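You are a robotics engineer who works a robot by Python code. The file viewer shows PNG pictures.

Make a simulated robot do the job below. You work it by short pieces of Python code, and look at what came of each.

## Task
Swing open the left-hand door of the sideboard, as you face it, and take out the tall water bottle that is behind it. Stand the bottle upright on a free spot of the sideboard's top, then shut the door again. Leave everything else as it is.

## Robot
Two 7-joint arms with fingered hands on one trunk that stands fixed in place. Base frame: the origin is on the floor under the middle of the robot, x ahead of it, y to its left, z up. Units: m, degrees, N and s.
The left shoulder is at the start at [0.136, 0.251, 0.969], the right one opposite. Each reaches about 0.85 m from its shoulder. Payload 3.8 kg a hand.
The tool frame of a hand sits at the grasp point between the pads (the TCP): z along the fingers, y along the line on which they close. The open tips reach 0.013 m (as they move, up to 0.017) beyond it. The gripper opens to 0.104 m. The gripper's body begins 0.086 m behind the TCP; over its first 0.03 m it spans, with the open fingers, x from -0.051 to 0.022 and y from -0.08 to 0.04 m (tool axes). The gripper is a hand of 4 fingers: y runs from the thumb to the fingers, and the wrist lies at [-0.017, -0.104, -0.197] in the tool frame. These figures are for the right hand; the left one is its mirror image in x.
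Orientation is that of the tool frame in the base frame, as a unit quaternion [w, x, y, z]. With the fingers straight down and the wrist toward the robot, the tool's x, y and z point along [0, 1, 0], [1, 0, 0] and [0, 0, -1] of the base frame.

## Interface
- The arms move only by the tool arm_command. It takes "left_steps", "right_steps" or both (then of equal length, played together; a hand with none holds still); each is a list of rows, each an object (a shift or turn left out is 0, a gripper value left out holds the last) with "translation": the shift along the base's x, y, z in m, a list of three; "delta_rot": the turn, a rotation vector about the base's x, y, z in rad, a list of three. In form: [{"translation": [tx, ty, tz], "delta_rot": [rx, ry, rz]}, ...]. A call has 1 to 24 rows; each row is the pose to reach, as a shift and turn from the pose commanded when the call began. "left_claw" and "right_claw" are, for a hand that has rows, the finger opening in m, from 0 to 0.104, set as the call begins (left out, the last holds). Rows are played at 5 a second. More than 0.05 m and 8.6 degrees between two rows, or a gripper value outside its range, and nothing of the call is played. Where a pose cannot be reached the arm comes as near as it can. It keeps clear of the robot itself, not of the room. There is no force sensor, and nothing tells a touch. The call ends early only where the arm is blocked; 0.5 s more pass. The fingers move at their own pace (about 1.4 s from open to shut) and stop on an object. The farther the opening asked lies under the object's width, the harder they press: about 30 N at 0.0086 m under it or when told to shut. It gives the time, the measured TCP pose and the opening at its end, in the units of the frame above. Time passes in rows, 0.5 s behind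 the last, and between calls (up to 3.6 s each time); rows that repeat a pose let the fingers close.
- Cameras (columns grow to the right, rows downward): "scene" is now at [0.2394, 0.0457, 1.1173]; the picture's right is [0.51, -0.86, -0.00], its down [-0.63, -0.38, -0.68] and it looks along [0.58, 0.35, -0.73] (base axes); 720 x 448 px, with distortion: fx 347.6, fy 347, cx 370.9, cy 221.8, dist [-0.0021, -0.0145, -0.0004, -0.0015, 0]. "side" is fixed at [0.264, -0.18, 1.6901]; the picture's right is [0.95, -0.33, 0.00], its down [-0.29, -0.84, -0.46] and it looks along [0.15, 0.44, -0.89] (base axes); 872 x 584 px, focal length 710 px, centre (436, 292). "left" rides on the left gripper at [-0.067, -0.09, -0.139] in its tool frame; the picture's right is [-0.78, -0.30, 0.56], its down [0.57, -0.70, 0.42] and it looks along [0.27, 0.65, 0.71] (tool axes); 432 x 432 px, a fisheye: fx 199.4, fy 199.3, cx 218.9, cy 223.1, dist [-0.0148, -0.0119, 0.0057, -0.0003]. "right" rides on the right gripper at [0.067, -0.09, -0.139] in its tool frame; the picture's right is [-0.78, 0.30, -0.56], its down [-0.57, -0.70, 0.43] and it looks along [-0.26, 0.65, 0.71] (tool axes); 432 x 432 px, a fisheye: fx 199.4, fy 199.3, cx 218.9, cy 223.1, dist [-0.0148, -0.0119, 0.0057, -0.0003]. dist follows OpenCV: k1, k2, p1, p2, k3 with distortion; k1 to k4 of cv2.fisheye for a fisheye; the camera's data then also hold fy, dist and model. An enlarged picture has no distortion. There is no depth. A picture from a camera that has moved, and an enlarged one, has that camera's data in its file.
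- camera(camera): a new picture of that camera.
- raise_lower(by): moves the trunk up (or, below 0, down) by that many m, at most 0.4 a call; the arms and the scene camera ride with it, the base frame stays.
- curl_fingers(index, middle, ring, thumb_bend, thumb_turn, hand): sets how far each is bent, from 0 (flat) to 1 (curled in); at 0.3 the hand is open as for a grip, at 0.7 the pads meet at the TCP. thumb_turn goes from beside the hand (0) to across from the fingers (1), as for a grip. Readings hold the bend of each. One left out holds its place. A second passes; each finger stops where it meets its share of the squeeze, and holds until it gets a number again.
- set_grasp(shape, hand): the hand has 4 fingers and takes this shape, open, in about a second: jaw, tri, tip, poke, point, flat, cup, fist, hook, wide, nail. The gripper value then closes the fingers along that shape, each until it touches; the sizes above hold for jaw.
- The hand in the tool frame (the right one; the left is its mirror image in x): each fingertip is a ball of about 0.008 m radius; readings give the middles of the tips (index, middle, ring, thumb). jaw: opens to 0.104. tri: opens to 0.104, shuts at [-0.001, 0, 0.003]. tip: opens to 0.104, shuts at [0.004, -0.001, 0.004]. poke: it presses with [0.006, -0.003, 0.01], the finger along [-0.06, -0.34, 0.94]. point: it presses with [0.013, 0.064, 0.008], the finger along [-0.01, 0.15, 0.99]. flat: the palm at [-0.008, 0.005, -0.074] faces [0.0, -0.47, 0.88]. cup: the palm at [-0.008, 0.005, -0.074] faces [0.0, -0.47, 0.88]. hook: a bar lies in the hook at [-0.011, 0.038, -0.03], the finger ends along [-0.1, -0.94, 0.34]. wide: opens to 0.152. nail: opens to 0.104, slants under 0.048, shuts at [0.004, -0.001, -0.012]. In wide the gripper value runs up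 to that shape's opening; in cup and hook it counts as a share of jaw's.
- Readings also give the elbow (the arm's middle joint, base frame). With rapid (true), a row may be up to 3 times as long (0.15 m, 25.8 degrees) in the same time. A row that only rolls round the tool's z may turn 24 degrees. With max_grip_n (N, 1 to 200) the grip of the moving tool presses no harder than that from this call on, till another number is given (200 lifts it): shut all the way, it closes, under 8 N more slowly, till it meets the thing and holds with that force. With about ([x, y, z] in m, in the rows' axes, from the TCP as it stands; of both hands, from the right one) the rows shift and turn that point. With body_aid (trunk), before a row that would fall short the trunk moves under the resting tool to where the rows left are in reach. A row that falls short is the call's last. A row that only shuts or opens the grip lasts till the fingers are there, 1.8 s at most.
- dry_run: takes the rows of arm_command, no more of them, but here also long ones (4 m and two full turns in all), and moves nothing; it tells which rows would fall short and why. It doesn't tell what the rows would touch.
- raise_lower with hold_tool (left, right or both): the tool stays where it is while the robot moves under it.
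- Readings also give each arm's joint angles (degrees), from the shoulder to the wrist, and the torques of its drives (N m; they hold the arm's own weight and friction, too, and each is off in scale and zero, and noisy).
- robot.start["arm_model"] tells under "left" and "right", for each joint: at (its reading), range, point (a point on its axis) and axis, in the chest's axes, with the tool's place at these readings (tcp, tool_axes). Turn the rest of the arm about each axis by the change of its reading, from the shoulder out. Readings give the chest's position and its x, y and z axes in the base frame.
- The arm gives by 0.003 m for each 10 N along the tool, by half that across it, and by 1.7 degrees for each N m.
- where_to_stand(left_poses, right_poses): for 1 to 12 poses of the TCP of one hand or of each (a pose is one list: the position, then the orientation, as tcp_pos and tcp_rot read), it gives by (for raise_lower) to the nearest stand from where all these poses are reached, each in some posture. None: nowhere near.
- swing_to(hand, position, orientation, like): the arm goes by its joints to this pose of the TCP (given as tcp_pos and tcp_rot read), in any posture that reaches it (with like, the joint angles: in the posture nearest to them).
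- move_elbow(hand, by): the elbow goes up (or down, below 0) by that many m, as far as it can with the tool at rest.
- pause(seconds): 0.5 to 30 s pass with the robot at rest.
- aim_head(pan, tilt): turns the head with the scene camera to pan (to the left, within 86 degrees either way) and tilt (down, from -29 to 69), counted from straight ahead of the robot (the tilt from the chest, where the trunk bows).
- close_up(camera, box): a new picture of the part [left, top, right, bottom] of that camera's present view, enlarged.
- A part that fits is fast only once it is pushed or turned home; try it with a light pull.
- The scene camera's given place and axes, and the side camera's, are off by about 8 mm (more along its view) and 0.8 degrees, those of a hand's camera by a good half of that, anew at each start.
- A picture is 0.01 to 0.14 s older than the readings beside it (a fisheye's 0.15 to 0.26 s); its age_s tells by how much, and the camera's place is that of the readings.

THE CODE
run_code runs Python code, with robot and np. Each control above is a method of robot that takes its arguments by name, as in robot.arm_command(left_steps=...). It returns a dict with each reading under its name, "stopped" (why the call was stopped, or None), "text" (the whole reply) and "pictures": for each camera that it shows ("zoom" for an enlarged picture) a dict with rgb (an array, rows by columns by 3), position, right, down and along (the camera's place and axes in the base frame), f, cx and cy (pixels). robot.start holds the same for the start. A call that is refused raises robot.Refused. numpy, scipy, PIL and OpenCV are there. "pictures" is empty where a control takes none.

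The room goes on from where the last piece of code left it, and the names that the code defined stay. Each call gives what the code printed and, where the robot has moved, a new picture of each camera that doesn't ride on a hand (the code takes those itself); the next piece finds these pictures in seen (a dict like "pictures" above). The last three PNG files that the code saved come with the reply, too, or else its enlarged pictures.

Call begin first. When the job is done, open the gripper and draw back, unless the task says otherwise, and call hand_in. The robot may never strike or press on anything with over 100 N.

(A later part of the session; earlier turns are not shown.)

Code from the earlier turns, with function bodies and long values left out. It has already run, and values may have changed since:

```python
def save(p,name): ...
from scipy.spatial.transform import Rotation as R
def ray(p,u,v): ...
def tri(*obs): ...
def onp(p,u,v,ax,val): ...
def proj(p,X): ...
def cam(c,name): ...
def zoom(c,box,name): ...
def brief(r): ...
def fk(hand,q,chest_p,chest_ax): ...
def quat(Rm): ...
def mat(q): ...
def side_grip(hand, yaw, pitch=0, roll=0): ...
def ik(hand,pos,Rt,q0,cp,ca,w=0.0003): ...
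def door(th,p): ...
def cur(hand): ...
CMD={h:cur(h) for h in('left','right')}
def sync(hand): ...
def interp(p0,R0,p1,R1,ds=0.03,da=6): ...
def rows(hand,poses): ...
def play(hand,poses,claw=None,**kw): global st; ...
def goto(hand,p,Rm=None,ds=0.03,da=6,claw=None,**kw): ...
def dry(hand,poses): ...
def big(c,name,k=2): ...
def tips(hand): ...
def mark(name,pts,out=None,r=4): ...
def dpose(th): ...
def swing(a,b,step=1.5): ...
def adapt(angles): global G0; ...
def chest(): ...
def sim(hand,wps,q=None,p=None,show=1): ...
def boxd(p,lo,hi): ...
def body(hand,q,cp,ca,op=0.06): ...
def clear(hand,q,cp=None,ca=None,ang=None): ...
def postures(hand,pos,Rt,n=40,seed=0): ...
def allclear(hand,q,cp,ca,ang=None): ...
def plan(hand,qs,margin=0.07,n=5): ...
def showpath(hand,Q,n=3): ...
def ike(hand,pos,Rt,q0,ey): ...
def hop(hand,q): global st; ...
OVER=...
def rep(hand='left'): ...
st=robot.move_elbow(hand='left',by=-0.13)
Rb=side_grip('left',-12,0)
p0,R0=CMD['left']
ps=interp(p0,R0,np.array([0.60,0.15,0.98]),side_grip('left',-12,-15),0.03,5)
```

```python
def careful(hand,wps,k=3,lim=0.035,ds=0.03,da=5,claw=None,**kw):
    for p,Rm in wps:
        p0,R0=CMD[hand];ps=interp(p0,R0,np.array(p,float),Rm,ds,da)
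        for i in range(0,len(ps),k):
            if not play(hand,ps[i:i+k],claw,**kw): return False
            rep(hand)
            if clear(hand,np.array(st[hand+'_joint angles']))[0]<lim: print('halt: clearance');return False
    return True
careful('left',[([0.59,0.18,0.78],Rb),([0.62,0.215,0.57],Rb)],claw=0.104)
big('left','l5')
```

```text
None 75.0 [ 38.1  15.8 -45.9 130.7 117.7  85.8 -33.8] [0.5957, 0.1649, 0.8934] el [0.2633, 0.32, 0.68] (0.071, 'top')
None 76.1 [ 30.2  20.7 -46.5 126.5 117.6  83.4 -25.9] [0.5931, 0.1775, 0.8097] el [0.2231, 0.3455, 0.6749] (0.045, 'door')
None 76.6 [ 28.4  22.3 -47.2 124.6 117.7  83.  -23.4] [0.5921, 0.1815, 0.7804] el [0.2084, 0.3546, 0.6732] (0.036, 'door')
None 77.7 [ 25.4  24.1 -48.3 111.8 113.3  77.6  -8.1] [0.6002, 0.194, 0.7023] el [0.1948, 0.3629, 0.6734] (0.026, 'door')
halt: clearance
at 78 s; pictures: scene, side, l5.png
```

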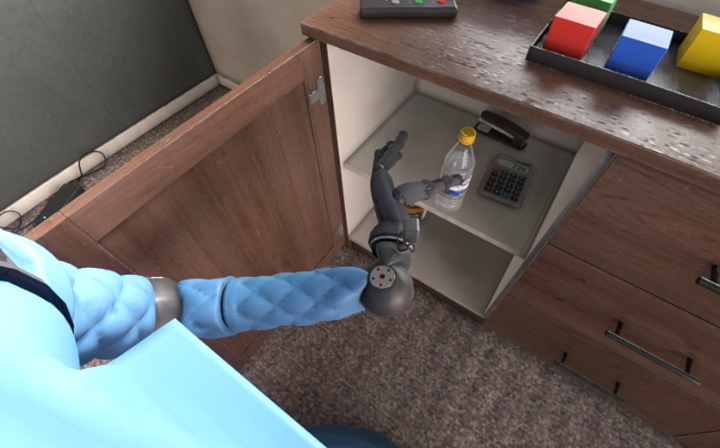

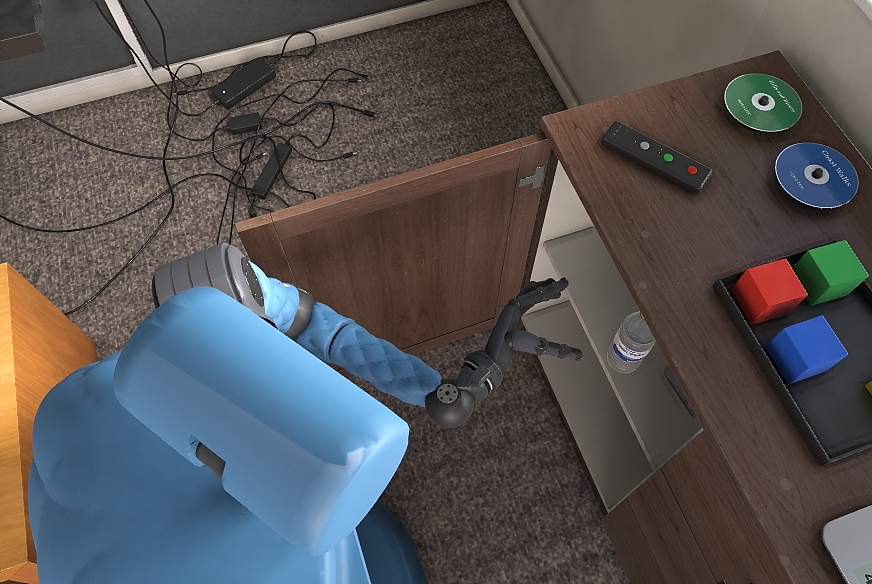

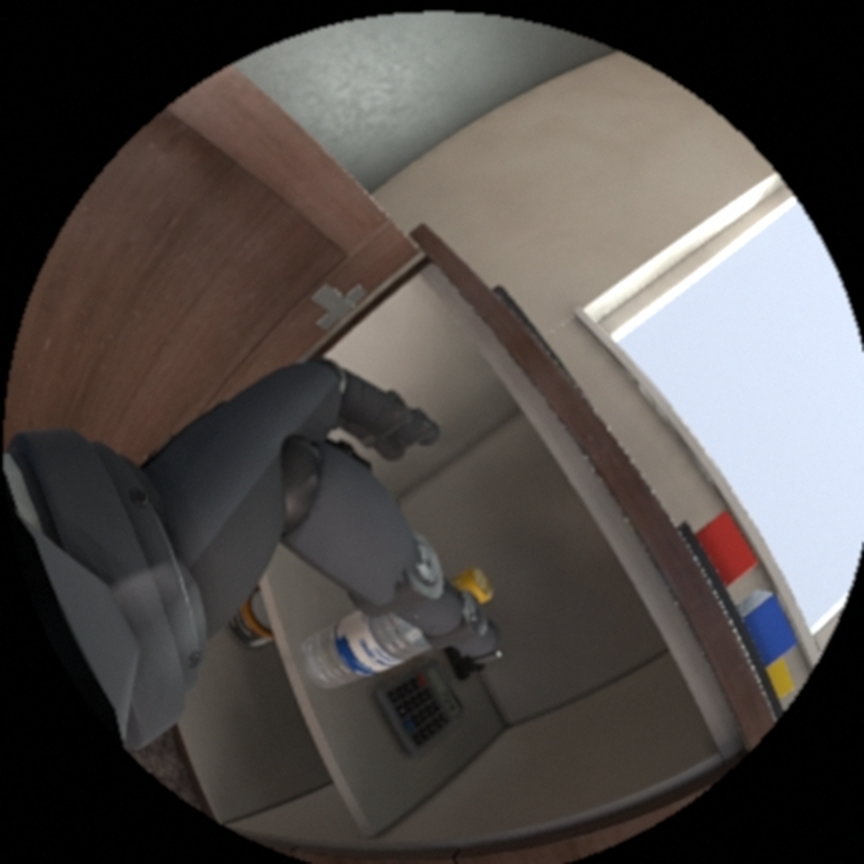

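```python
def tuck(by=-0.03):
    global st
    st=robot.move_elbow(hand='left',by=by);print('tuck',end=' ');rep()
def careful(hand,wps,k=2,lim=0.025,ds=0.03,da=5,claw=None,ymax=0.335,**kw):
    for p,Rm in wps:
        p0,R0=CMD[hand];ps=interp(p0,R0,np.array(p,float),Rm,ds,da)
        for i in range(0,len(ps),k):
            if ymax and st['left_elbow'][1]>ymax: tuck()
            if not play(hand,ps[i:i+k],claw,**kw): return False
            rep(hand)
            if clear(hand,np.array(st[hand+'_joint angles']))[0]<lim: print('halt: clearance');return False
    return True
careful('left',[([0.64,0.213,0.56],Rb)])
big('left','l6')
zoom('left',[150,200,330,380],'lz6')
```

```text
tuck None 78.8 [ 10.    3.9 -25.1 112.  100.8  51.8 -17.1] [0.5999, 0.194, 0.7024] el [0.119, 0.258, 0.6481] (0.031, 'torso')
None 79.7 [ 16.   12.3 -32.9  99.6  99.7  59.2  -1.4] [0.6161, 0.2026, 0.6449] el [0.1468, 0.3013, 0.6507] (0.074, 'torso')
None 80.6 [ 20.   12.  -34.6  85.   94.8  58.7  11.7] [0.6324, 0.2105, 0.5873] el [0.1736, 0.3012, 0.6513] (0.086, 'door')
None 81.2 [ 22.4  11.  -35.4  76.6  91.7  58.5  18.7] [0.6393, 0.2146, 0.5594] el [0.1839, 0.295, 0.6524] (0.092, 'door')
at 81 s; pictures: scene, side, l6.png, lz6.png
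```

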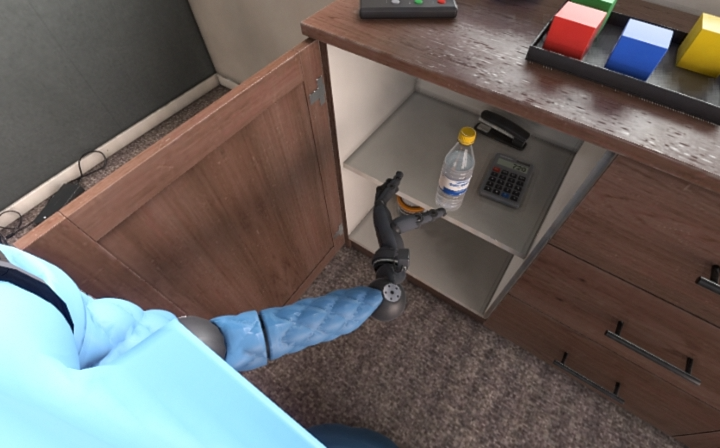

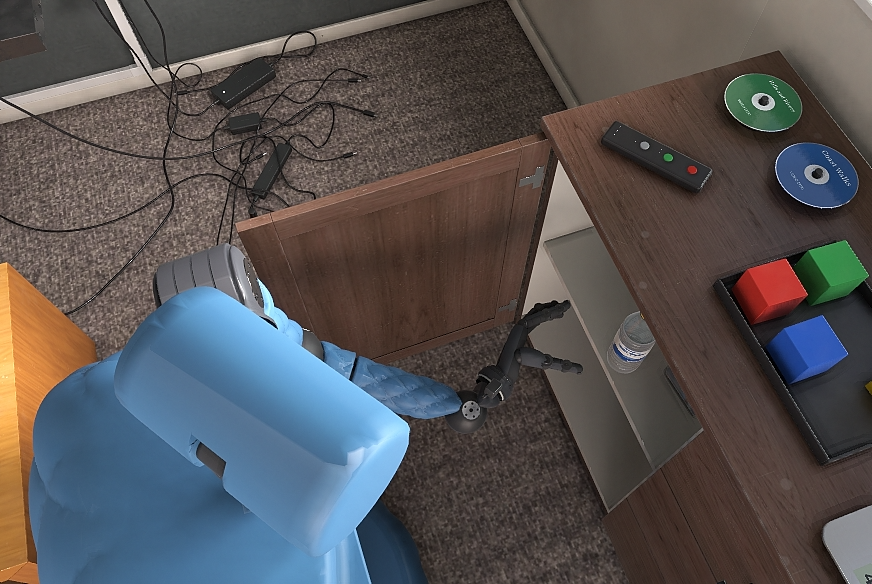

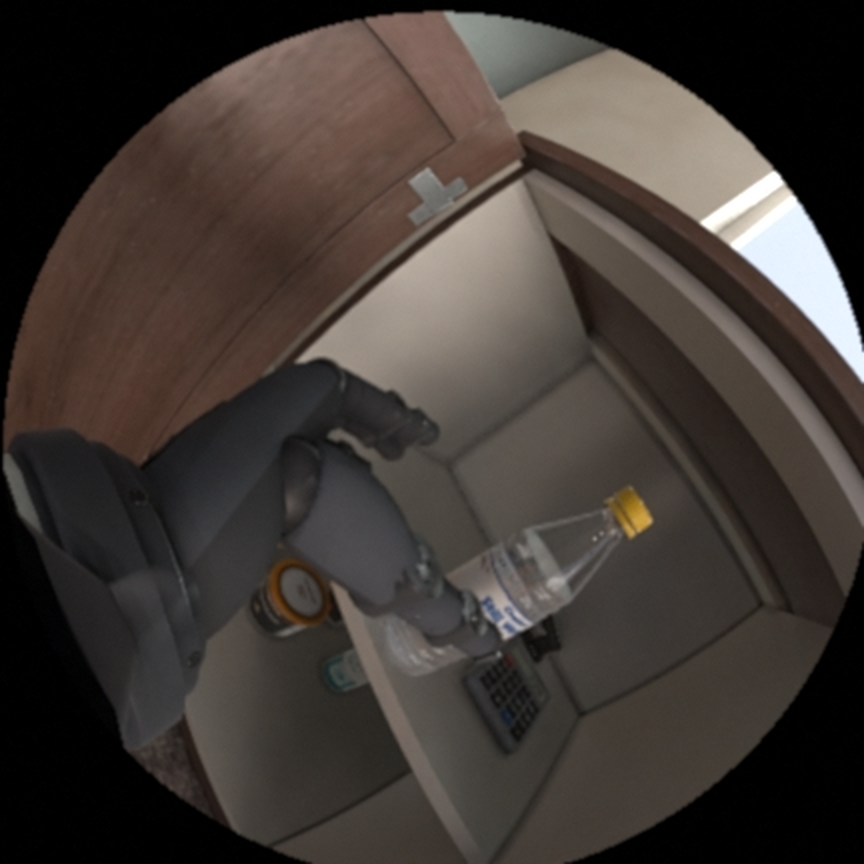

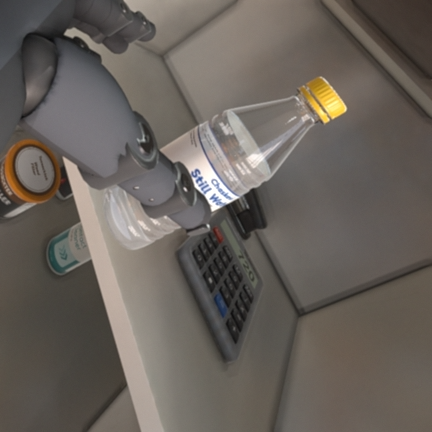

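```python
zoom('left',[110,265,210,365],'lz7')
print('cap top',tri(('l6',641/2,506/2),('l5',483/2,582/2),('z7',335,108)),tri(('l6',641/2,506/2),('l5',483/2,582/2)))
print('cap ctr',tri(('lz6',323,100),('l5',476/2,586/2)))
print('St',tri(('lz6',196,177),('z7',276,292),('z8',310,310)))
zoom('scene',[370,110,500,240],'z9');zoom('side',[530,280,680,400],'z10')
T=tips('left');mark('z9',T);mark('z10',T)
```

```text
cap top (array([0.7771, 0.192 , 0.6448]), [0.0033, 0.0036, 0.0056]) (array([0.7677, 0.1882, 0.6449]), [0.0006, 0.0006])
cap ctr (array([0.771 , 0.1889, 0.6362]), [0.0004, 0.0004])
St (array([0.7387, 0.1861, 0.5253]), [0.0041, 0.0049, 0.0015])
at 81 s; pictures: lz7.png, z9.png, z10.png
```

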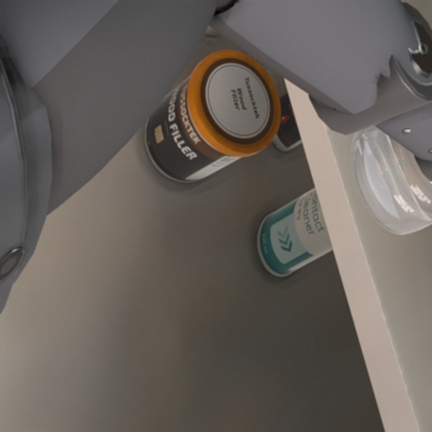

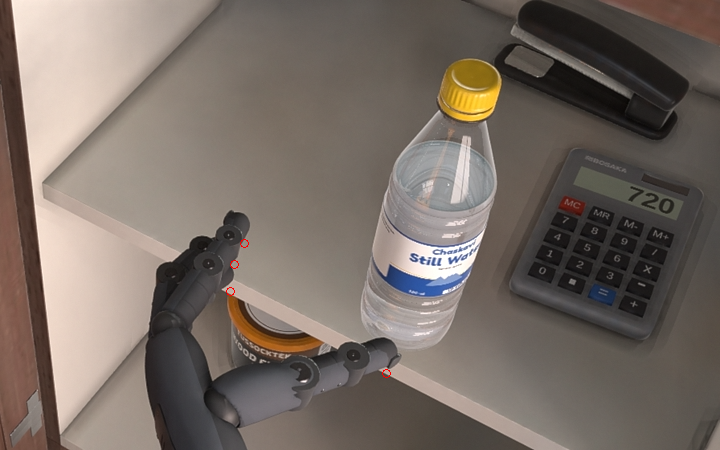

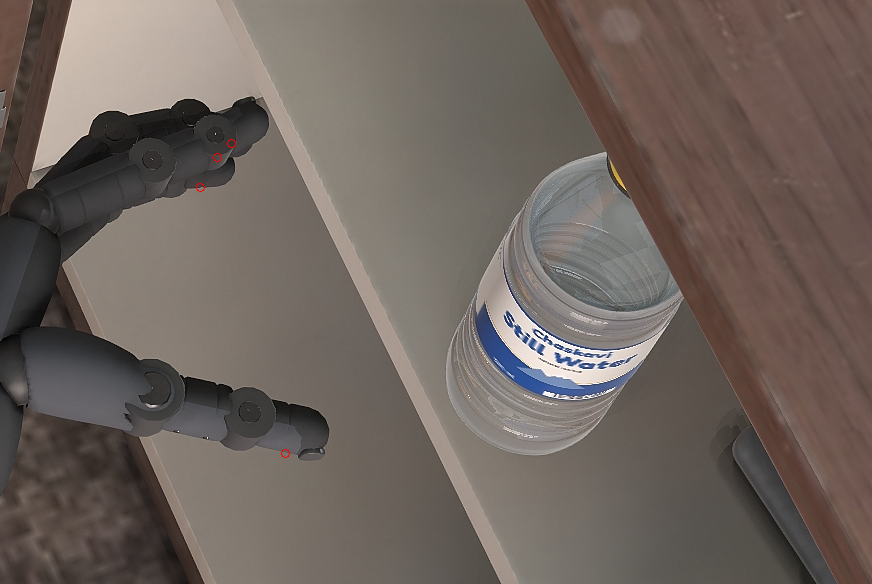

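```python
a=tri(('z10',248,122),('z9',237,225));b=tri(('z10',306,429),('z9',383,353));print(a,b,T[0],T[3])
off=((T[0]-a[0])+(T[3]-b[0]))/2;print(off)
print('water',tri(('z9',445,180),('z10',610,235))[0]+off,'base',tri(('z9',407,313),('z10',530,378))[0]+off)
BC=np.array([0.762,0.187,0.55])
GB=BC+0.018*Rb[:,2]
print(GB)
dry('left',[(GB-0.1*Rb[:,2],Rb),(GB,Rb),(GB+[0,0,0.02],Rb),([0.60,0.19,0.58],Rb),([0.60,0.18,0.96],Rb),([0.77,0.2,0.96],Rb),([0.77,0.2,0.92],Rb)])
for nm,(u,v) in {'tray FL':(714,282),'tray BL':(845,245),'remote a':(600,143),'remote b':(700,193),'remote c':(714,170),'tray FR':(822,462),'blue cd':(817,208)}.items(): print(nm,onp('side0',u,v,2,0.82))
```

```text
(array([0.6632, 0.2755, 0.5723]), [0.0027, 0.0027]) (array([0.6385, 0.1625, 0.5591]), [0.0012, 0.0012]) [0.65412037 0.26663237 0.57193749] [0.62760347 0.15544273 0.55873801]
[-0.00998808 -0.00796245 -0.00036225]
water [0.75581192 0.18243755 0.57433775] base [0.76041192 0.18303755 0.43713775]
[0.77960666 0.18325759 0.55      ]
left hand would fall short: row 2 (row 2: the arm is stretched; short by 0.006 m and 0.0 degrees; another posture of the arm reaches the last pose; with body_aid the robot looks for a place from which the rows are in reach)
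left fingertips at the last pose, as now bent (base frame): [[0.785, 0.253, 0.932], [0.786, 0.259, 0.909], [0.783, 0.259, 0.885], [0.759, 0.142, 0.92]]
tray FL [0.7836 0.1381 0.82  ]
tray BL [0.991  0.1302 0.82  ]
remote a [0.7385 0.4133 0.82  ]
remote b [0.839  0.2786 0.82  ]
remote c [0.88   0.3095 0.82  ]
tray FR [ 0.7839 -0.128   0.82  ]
blue cd [0.9889 0.1984 0.82  ]
at 81 s; pictures: scene, side
```

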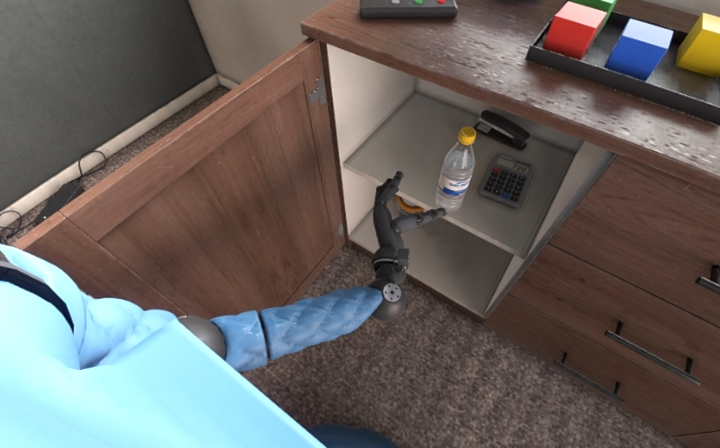

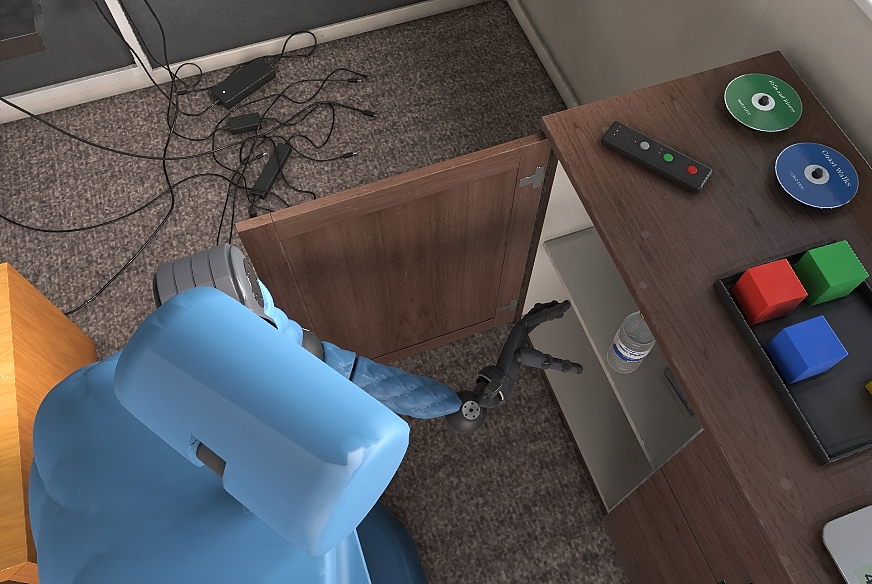

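```python
Rb=side_grip('left',-25,2)
BC=np.array([0.759,0.184,0.553])
GB=BC+0.018*Rb[:,2]
dry('left',[(GB-0.12*Rb[:,2],Rb),(GB,Rb),(GB+0.01*Rb[:,2],Rb),(GB+[0,0,0.02],Rb)])
careful('left',[(GB-0.12*Rb[:,2],Rb),(GB-0.06*Rb[:,2],Rb)],ds=0.02)
big('left','l7');zoom('scene',[400,110,520,230],'z9');zoom('side',[560,290,680,390],'z10')
```

```text
every row is in reach
left fingertips at the last pose, as now bent (base frame): [[0.802, 0.225, 0.585], [0.804, 0.23, 0.562], [0.8, 0.231, 0.538], [0.751, 0.123, 0.572]]
None 82.1 [ 23.7  17.  -35.8  77.7  94.1  48.5  20.8] [0.6562, 0.2246, 0.5576] el [0.1924, 0.3276, 0.665] (0.06, 'door')
None 82.6 [ 25.   19.7 -36.5  76.9  93.9  44.4  23.3] [0.6657, 0.2285, 0.5558] el [0.196, 0.3433, 0.668] (0.045, 'door')
tuck None 83.5 [ 19.6   9.8 -20.   77.   78.8  32.2  24.1] [0.6669, 0.2279, 0.5563] el [0.1737, 0.2946, 0.6531] (0.079, 'shelf')
None 84.3 [ 25.    7.7 -21.3  70.4  77.4  33.   25.9] [0.6936, 0.2178, 0.5547] el [0.1992, 0.2829, 0.6554] (0.071, 'shelf')
None 85.1 [ 30.6   5.6 -22.5  62.9  75.7  33.8  28.2] [0.7225, 0.2039, 0.5554] el [0.2309, 0.2713, 0.664] (0.07, 'shelf')
at 85 s; pictures: scene, side, l7.png, z9.png, z10.png
```

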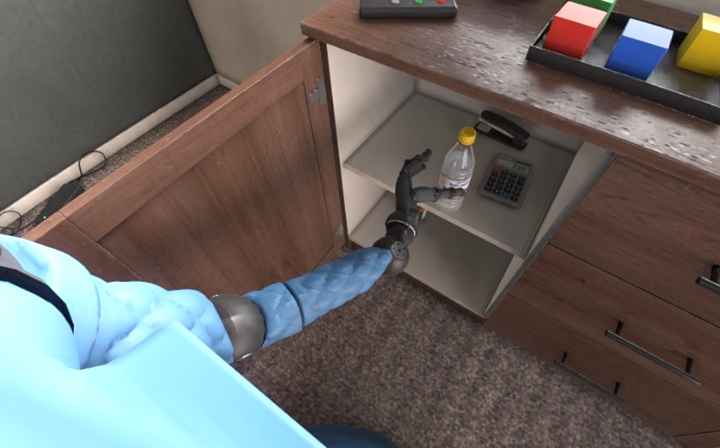

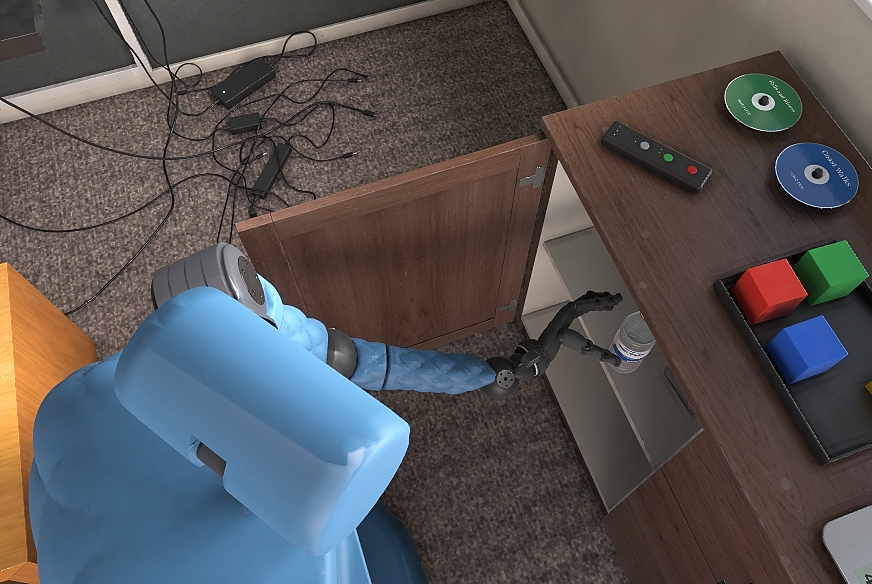

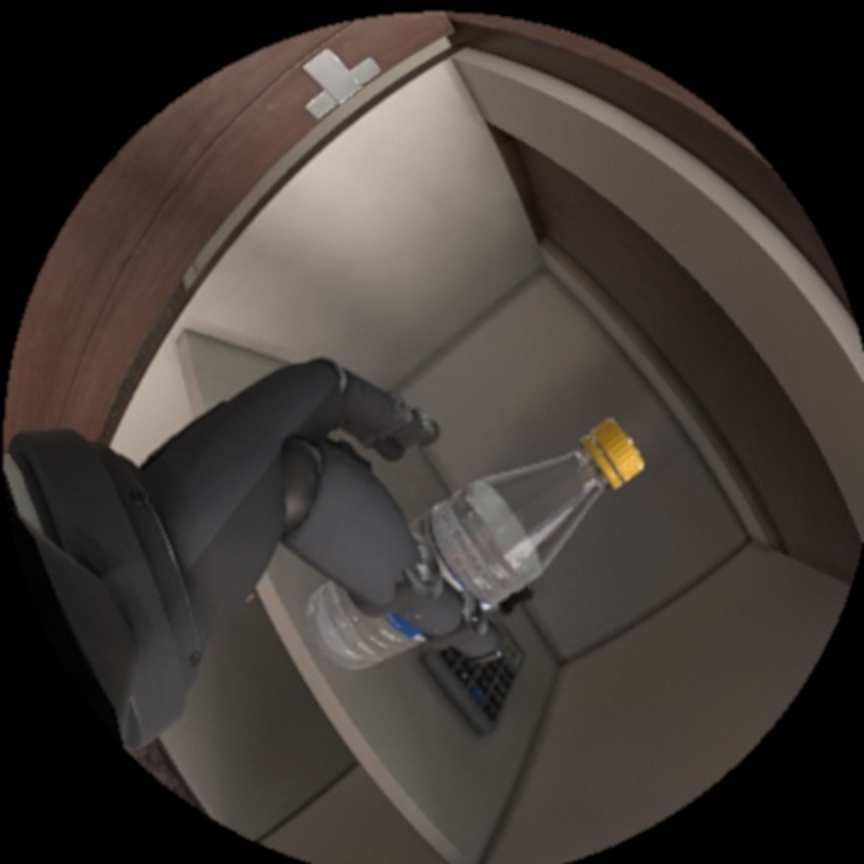

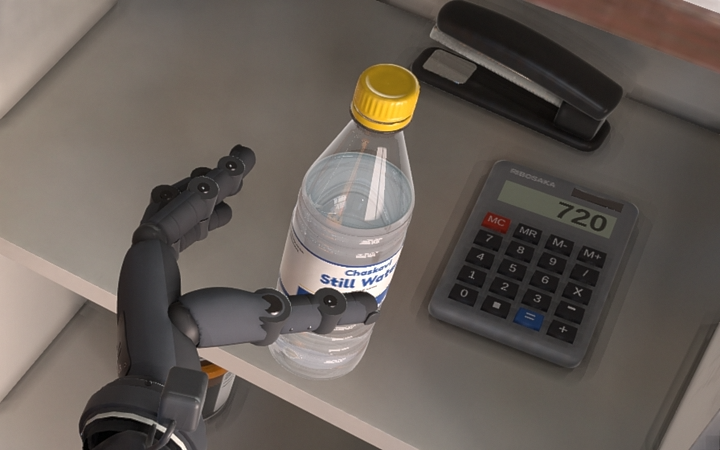

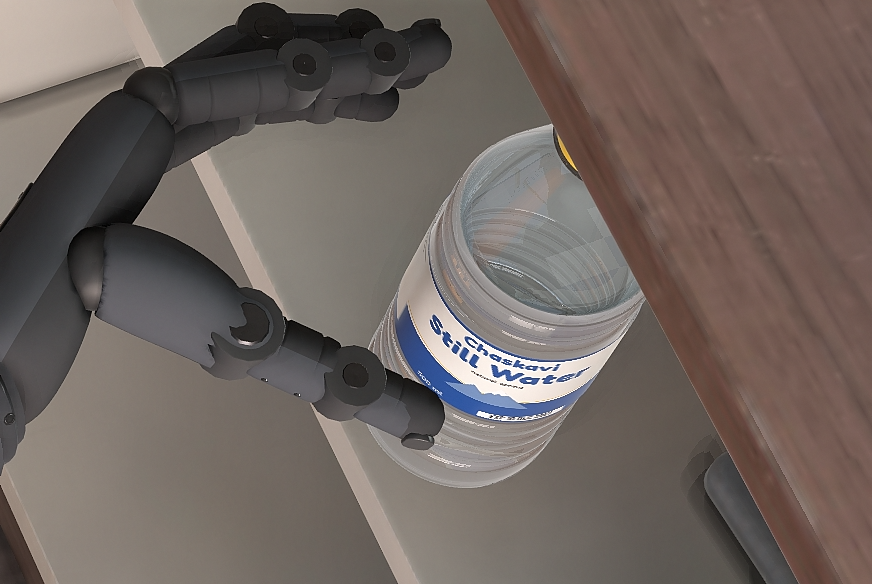

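```python
GB=BC+0.014*Rb[:,2]
goto('left',GB,Rb,ds=0.01);rep();print(st['left_joint torques'])
big('left','l8');zoom('scene',[400,110,520,230],'z9');zoom('side',[560,290,680,390],'z10')
```

```text
None 86.6 [ 43.4   1.  -26.6  43.2  71.   37.5  37.7] [0.7715, 0.1781, 0.5528] el [0.2979, 0.2455, 0.6902] (0.067, 'shelf')
[13.08, -1.54, 0.38, 6.3, -0.46, 0.63, -0.1]
at 87 s; pictures: scene, side, l8.png, z9.png, z10.png
```

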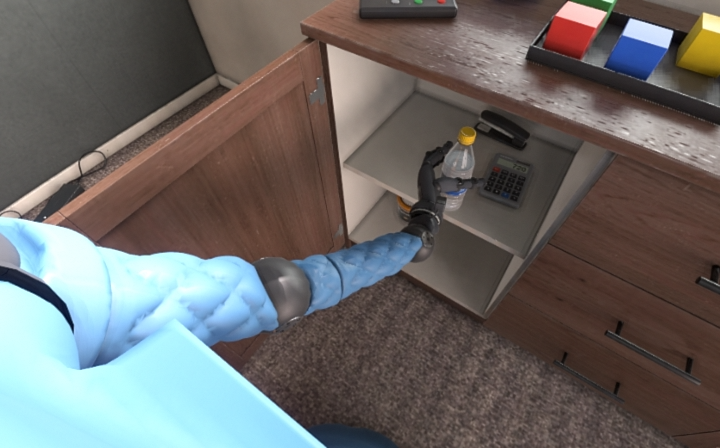

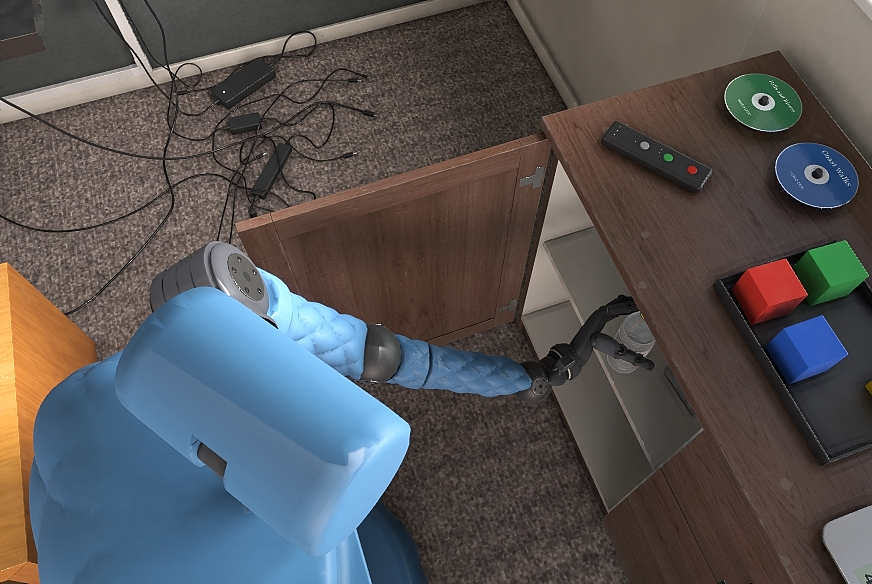

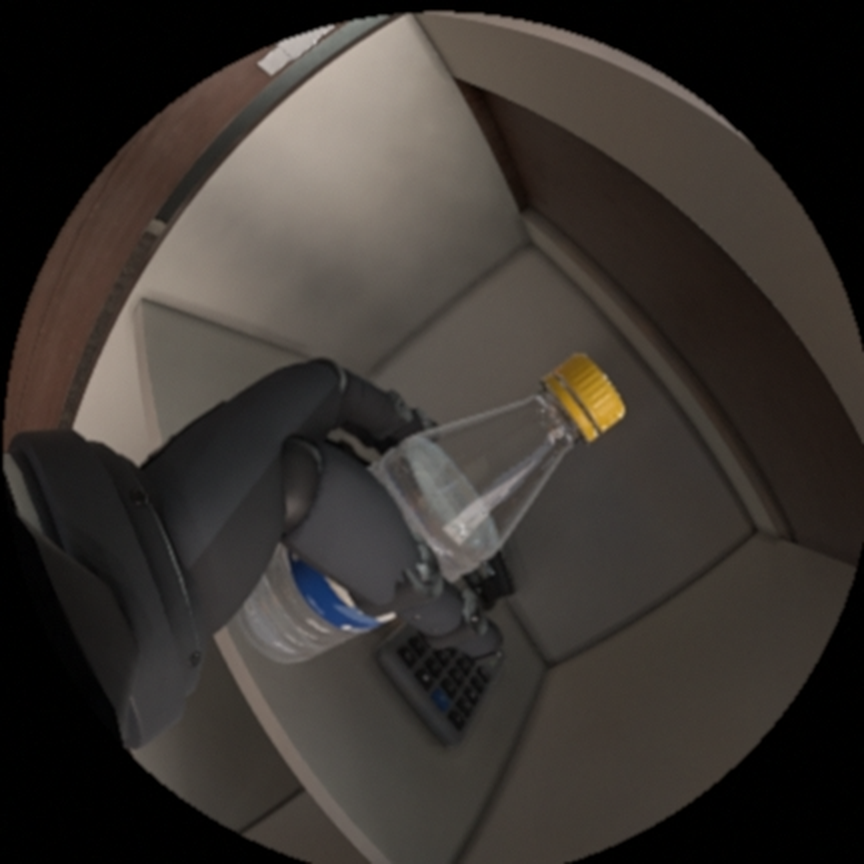

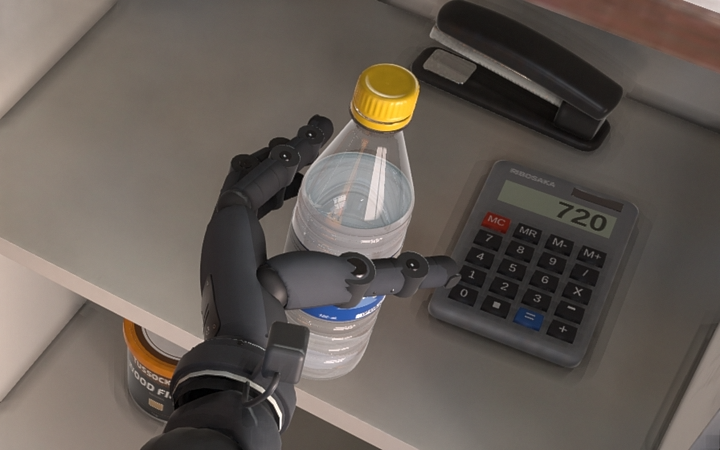

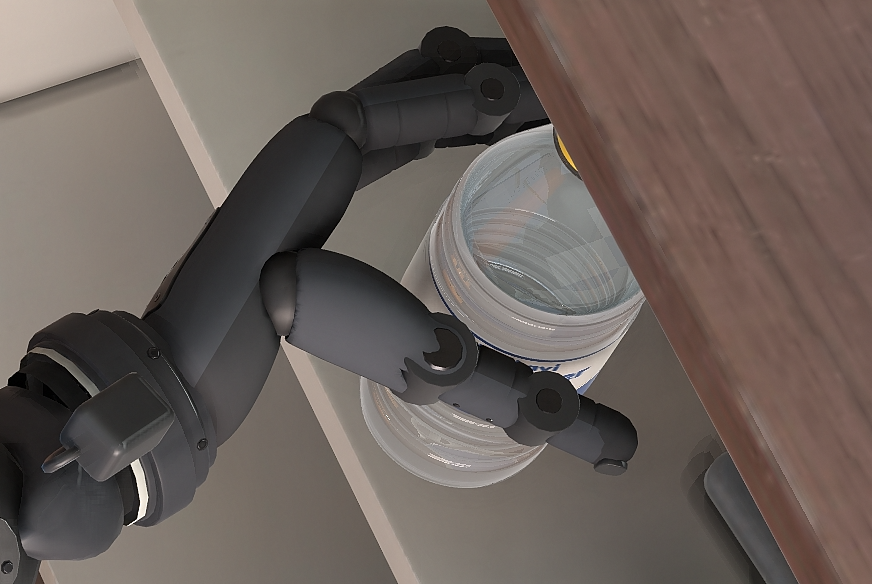

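```python
play('left',[(GB,Rb)]*5,claw=0.0,max_grip_n=20);rep();print(st['left_opening'],st['left_fingertips'],st['left_joint torques'])
GRASP=cur('left')
big('left','l9')
goto('left',GB+[0,0,0.022],Rb,ds=0.006);rep();print(st['left_opening'],st['left_fingertips'],st['left_joint torques'])
big('left','l10');zoom('scene',[400,110,520,230],'z9')
```

```text
None 89.4 [ 43.3   1.  -26.6  43.3  71.1  37.5  37.6] [0.7714, 0.178, 0.5529] el [0.2979, 0.2455, 0.6902] (0.067, 'shelf')
0.0451 [[-0.0087, 0.0284, 0.0037], [0.0113, 0.0291, 0.0033], [0.0324, 0.0308, 0.0001], [0.0, -0.033, 0.0023]] [13.15, -1.1, 0.49, 5.66, -0.38, 0.72, 0.01]
None 90.6 [ 39.8   1.  -22.   52.9  74.7  33.3  28.2] [0.7711, 0.1798, 0.5739] el [0.284, 0.2449, 0.6827] (0.065, 'torso')
0.0452 [[-0.0087, 0.0284, 0.0037], [0.0113, 0.0291, 0.0033], [0.0324, 0.0308, 0.0001], [0.0007, -0.0335, 0.0027]] [15.02, -0.94, 0.23, 8.56, -0.84, 0.89, 0.11]
at 91 s; pictures: scene, side, l9.png, l10.png, z9.png
```

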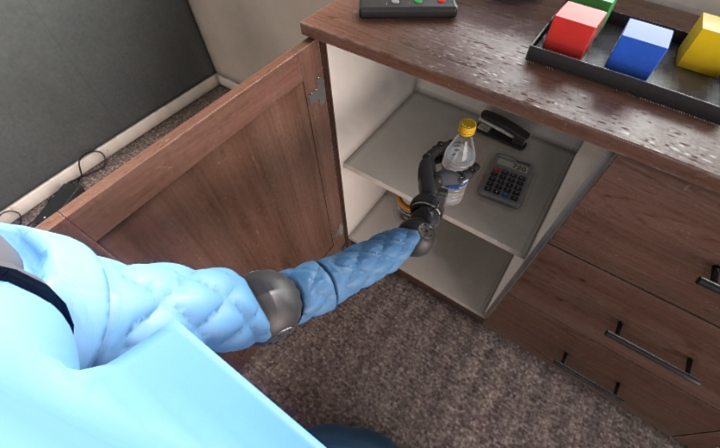

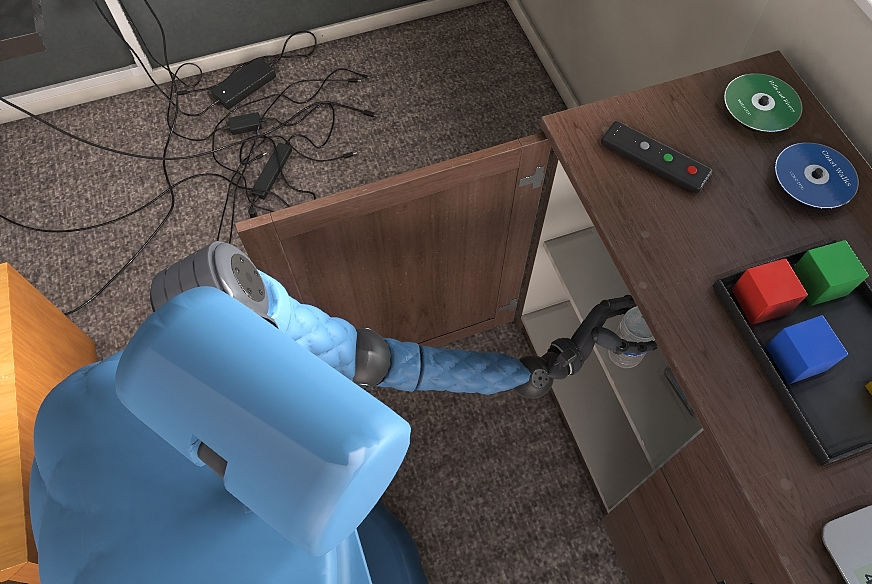

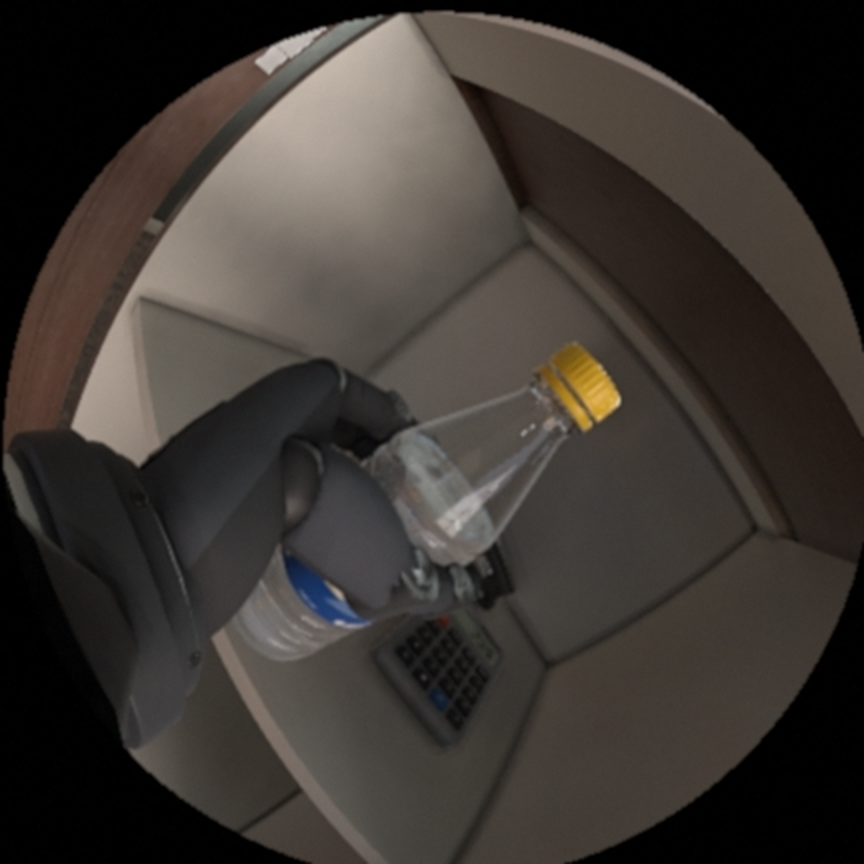

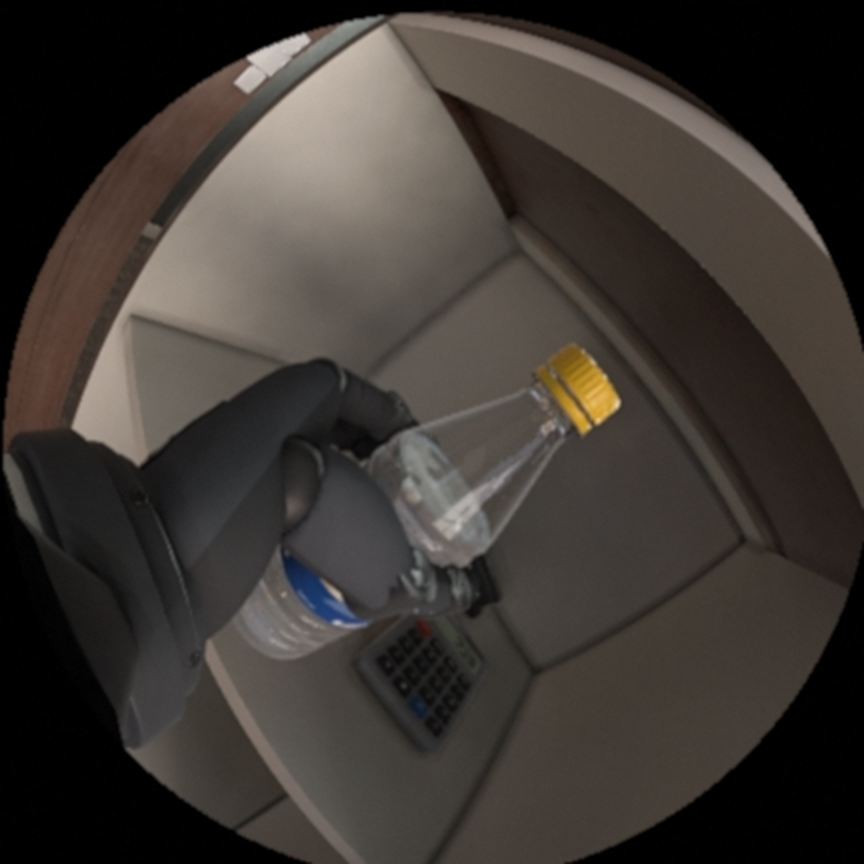

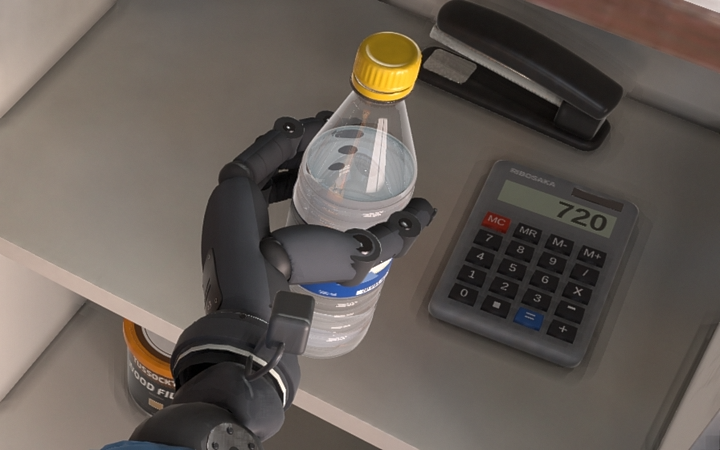

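```python
Rc=side_grip('left',-15,2)
careful('left',[([0.69,0.19,0.578],Rb),([0.605,0.15,0.59],Rc)],ds=0.02,da=3,k=3)
print(st['left_opening']);big('left','l11')
```

```text
None 91.7 [ 28.9   2.1 -18.4  68.1  77.3  30.7  20.4] [0.7226, 0.1869, 0.5765] el [0.2233, 0.2559, 0.662] (0.058, 'torso')
None 92.6 [ 22.6   3.7 -18.4  76.4  80.2  30.8  16.6] [0.6905, 0.1911, 0.5778] el [0.1864, 0.2627, 0.6512] (0.065, 'torso')
None 93.6 [ 17.1   4.6 -27.3  84.9  87.9  45.3   8.2] [0.6394, 0.1678, 0.5856] el [0.155, 0.2608, 0.6482] (0.066, 'torso')
None 94.4 [ 15.3   5.6 -34.9  88.3  90.3  57.1   6.2] [0.6042, 0.1496, 0.5903] el [0.1449, 0.264, 0.6489] (0.057, 'torso')
0.0451
at 94 s; pictures: scene, side, l11.png
```

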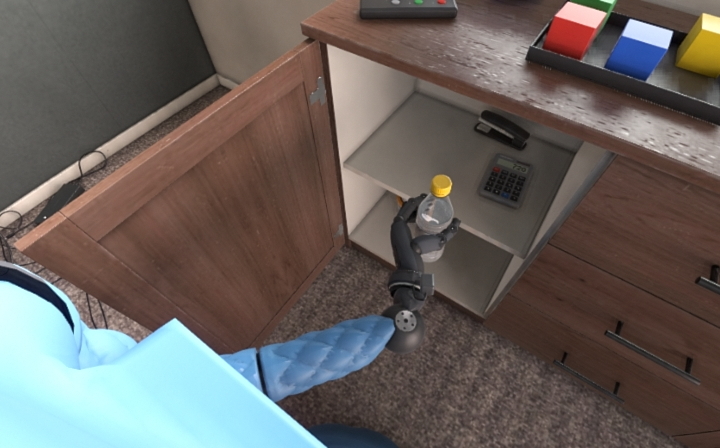

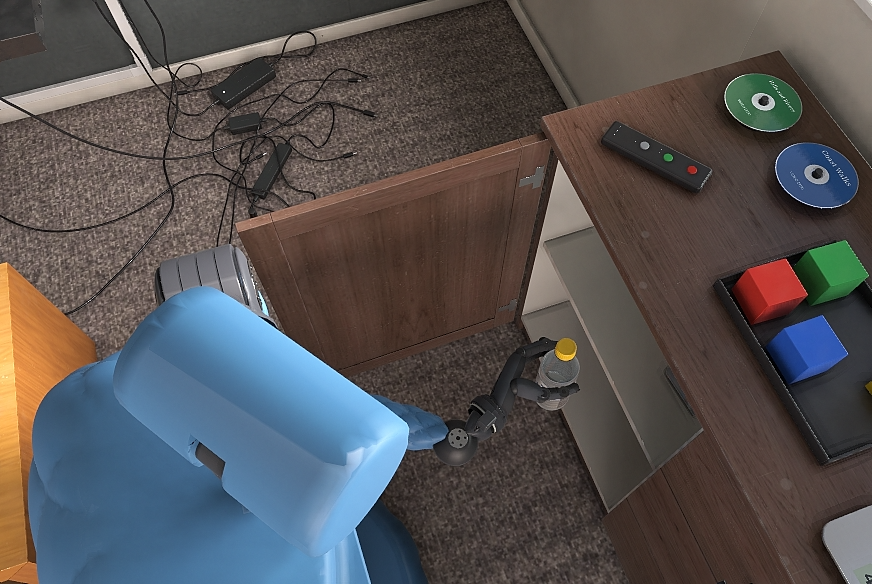

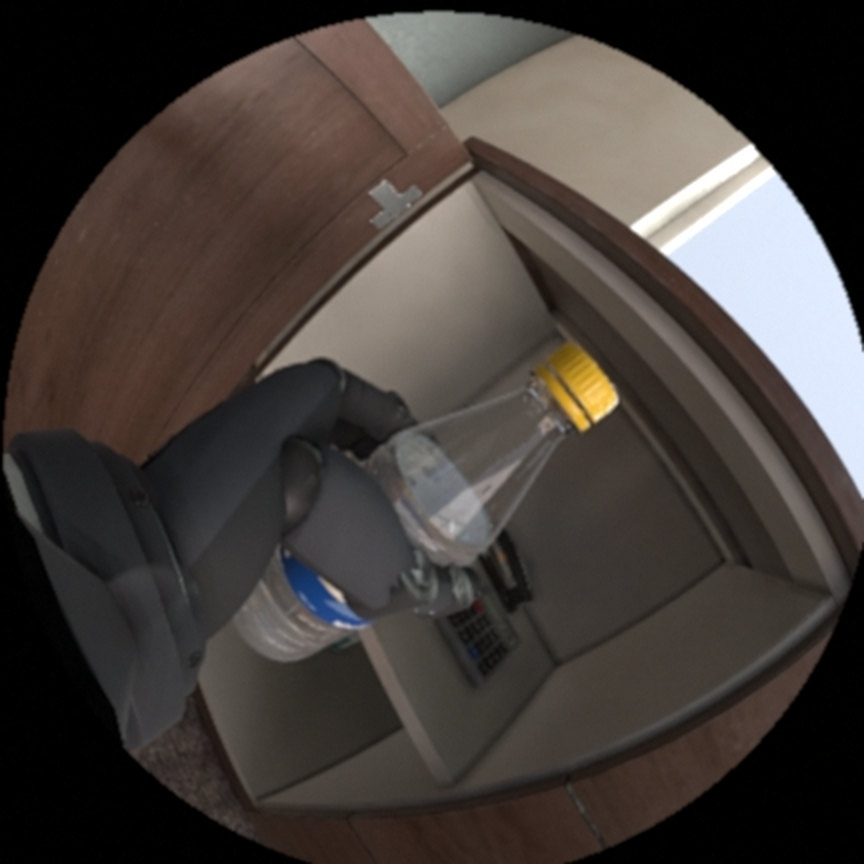

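```python
WP=[([0.605,0.12,0.78],Rc),([0.615,0.12,0.975],Rc)]
dry('left',[(np.array(a),b) for a,b in WP]+[(np.array([0.785,0.21,0.975]),Rc),(np.array([0.785,0.21,0.92]),Rc)])
careful('left',WP,ds=0.022,da=3,k=3,max_grip_n=25,lim=0.02)
print(st['left_opening']);big('left','l11')
robot.aim_head(pan=20,tilt=35)
```

```text
every row is in reach
left fingertips at the last pose, as now bent (base frame): [[0.796, 0.236, 0.929], [0.795, 0.237, 0.909], [0.792, 0.241, 0.888], [0.779, 0.179, 0.92]]
None 95.5 [ 18.8  10.6 -41.6 100.8 102.2  65.1  -6.7] [0.6044, 0.1424, 0.6533] el [0.1633, 0.288, 0.6524] (0.053, 'torso')
None 96.6 [ 23.1  12.3 -45.  111.2 109.8  72.  -18.4] [0.6049, 0.1344, 0.7171] el [0.1835, 0.3007, 0.6544] (0.051, 'torso')
None 97.6 [ 28.9  10.9 -46.9 118.9 115.1  78.6 -29.7] [0.6064, 0.1213, 0.7799] el [0.218, 0.2889, 0.6579] (0.041, 'top')
None 98.7 [ 36.5  10.1 -47.  125.4 121.4  85.8 -39.8] [0.6097, 0.1228, 0.8449] el [0.254, 0.2847, 0.6736] (0.039, 'top')
None 99.9 [ 47.    8.2 -46.8 129.4 127.5  94.7 -48.6] [0.6116, 0.1216, 0.9108] el [0.3071, 0.2725, 0.6992] (0.074, 'top')
None 101.0 [ 56.1   3.2 -43.  130.  131.4 100.1 -58.1] [0.6162, 0.1229, 0.9752] el [0.3496, 0.2477, 0.7314] (0.104, 'torso')
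0.0382
at 102 s; pictures: scene, side, l11.png
```

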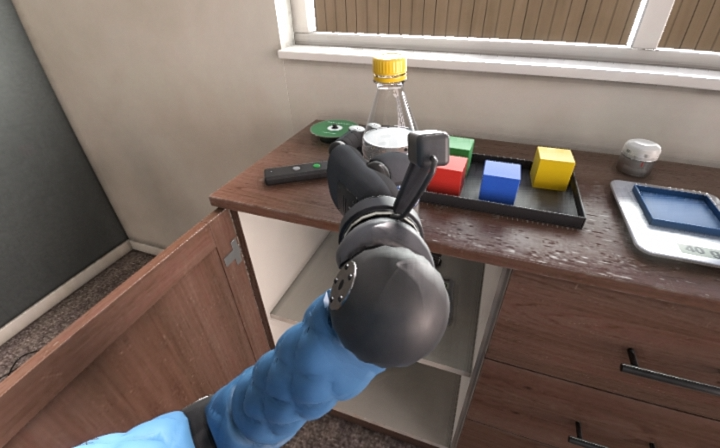

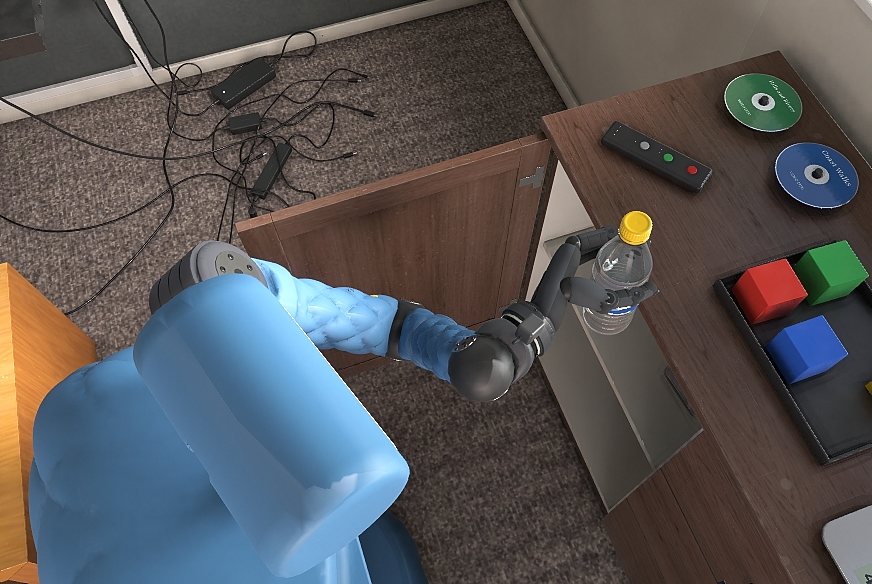

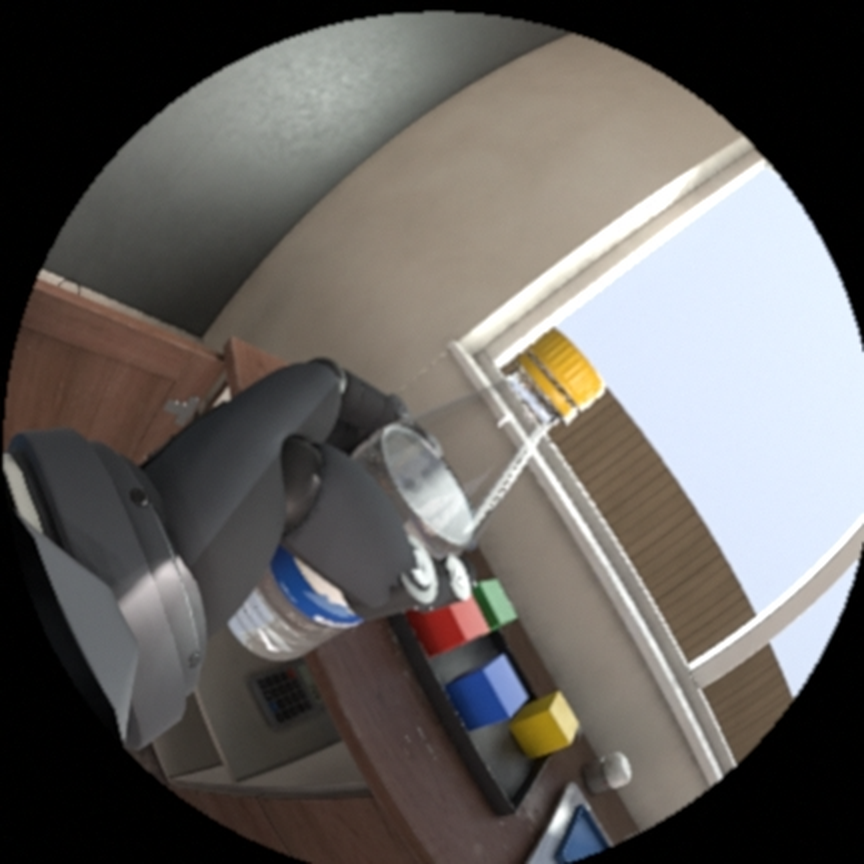

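```python
careful('left',[([0.70,0.21,0.975],Rc),([0.785,0.21,0.965],Rc)],ds=0.02,da=3,k=4,lim=0.02,ymax=0.37)
print(st['left_opening'],st['left_fingertips'])
p0,R0=CMD['right']
Rr=R.from_euler('z',60,degrees=True).as_matrix()@R0
dry('right',[(np.array([0.62,-0.2,1.0]),Rr)])
big('left','l12');zoom('side',[620,130,800,330],'z11');zoom('scene',[270,30,450,230],'z12')
```

```text
None 103.4 [ 55.9   9.2 -33.4 126.4 141.2  91.3 -56.2] [0.6642, 0.1714, 0.9746] el [0.3509, 0.2854, 0.7317] (0.11, 'door')
None 104.5 [ 57.1  14.  -27.7 121.5 148.4  84.8 -54.4] [0.6995, 0.2123, 0.9752] el [0.3559, 0.3167, 0.7453] (0.081, 'door')
None 105.8 [ 62.   11.7 -27.1 105.7 148.5  75.2 -50. ] [0.7686, 0.2109, 0.9681] el [0.3753, 0.3011, 0.7623] (0.095, 'door')
None 106.5 [ 63.5  11.1 -27.1 101.6 148.2  72.9 -49. ] [0.7841, 0.2114, 0.9663] el [0.3831, 0.2991, 0.7672] (0.099, 'door')
0.0387 [[-0.0097, 0.0236, 0.0034], [0.0103, 0.0239, 0.003], [0.0317, 0.0287, -0.0005], [0.0, -0.0293, 0.002]]
every row is in reach
right fingertips at the last pose, as now bent (base frame): [[0.639, -0.144, 0.998], [0.659, -0.155, 0.997], [0.68, -0.167, 1.001], [0.589, -0.253, 1.0]]
at 106 s; pictures: scene, side, l12.png, z11.png, z12.png
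```

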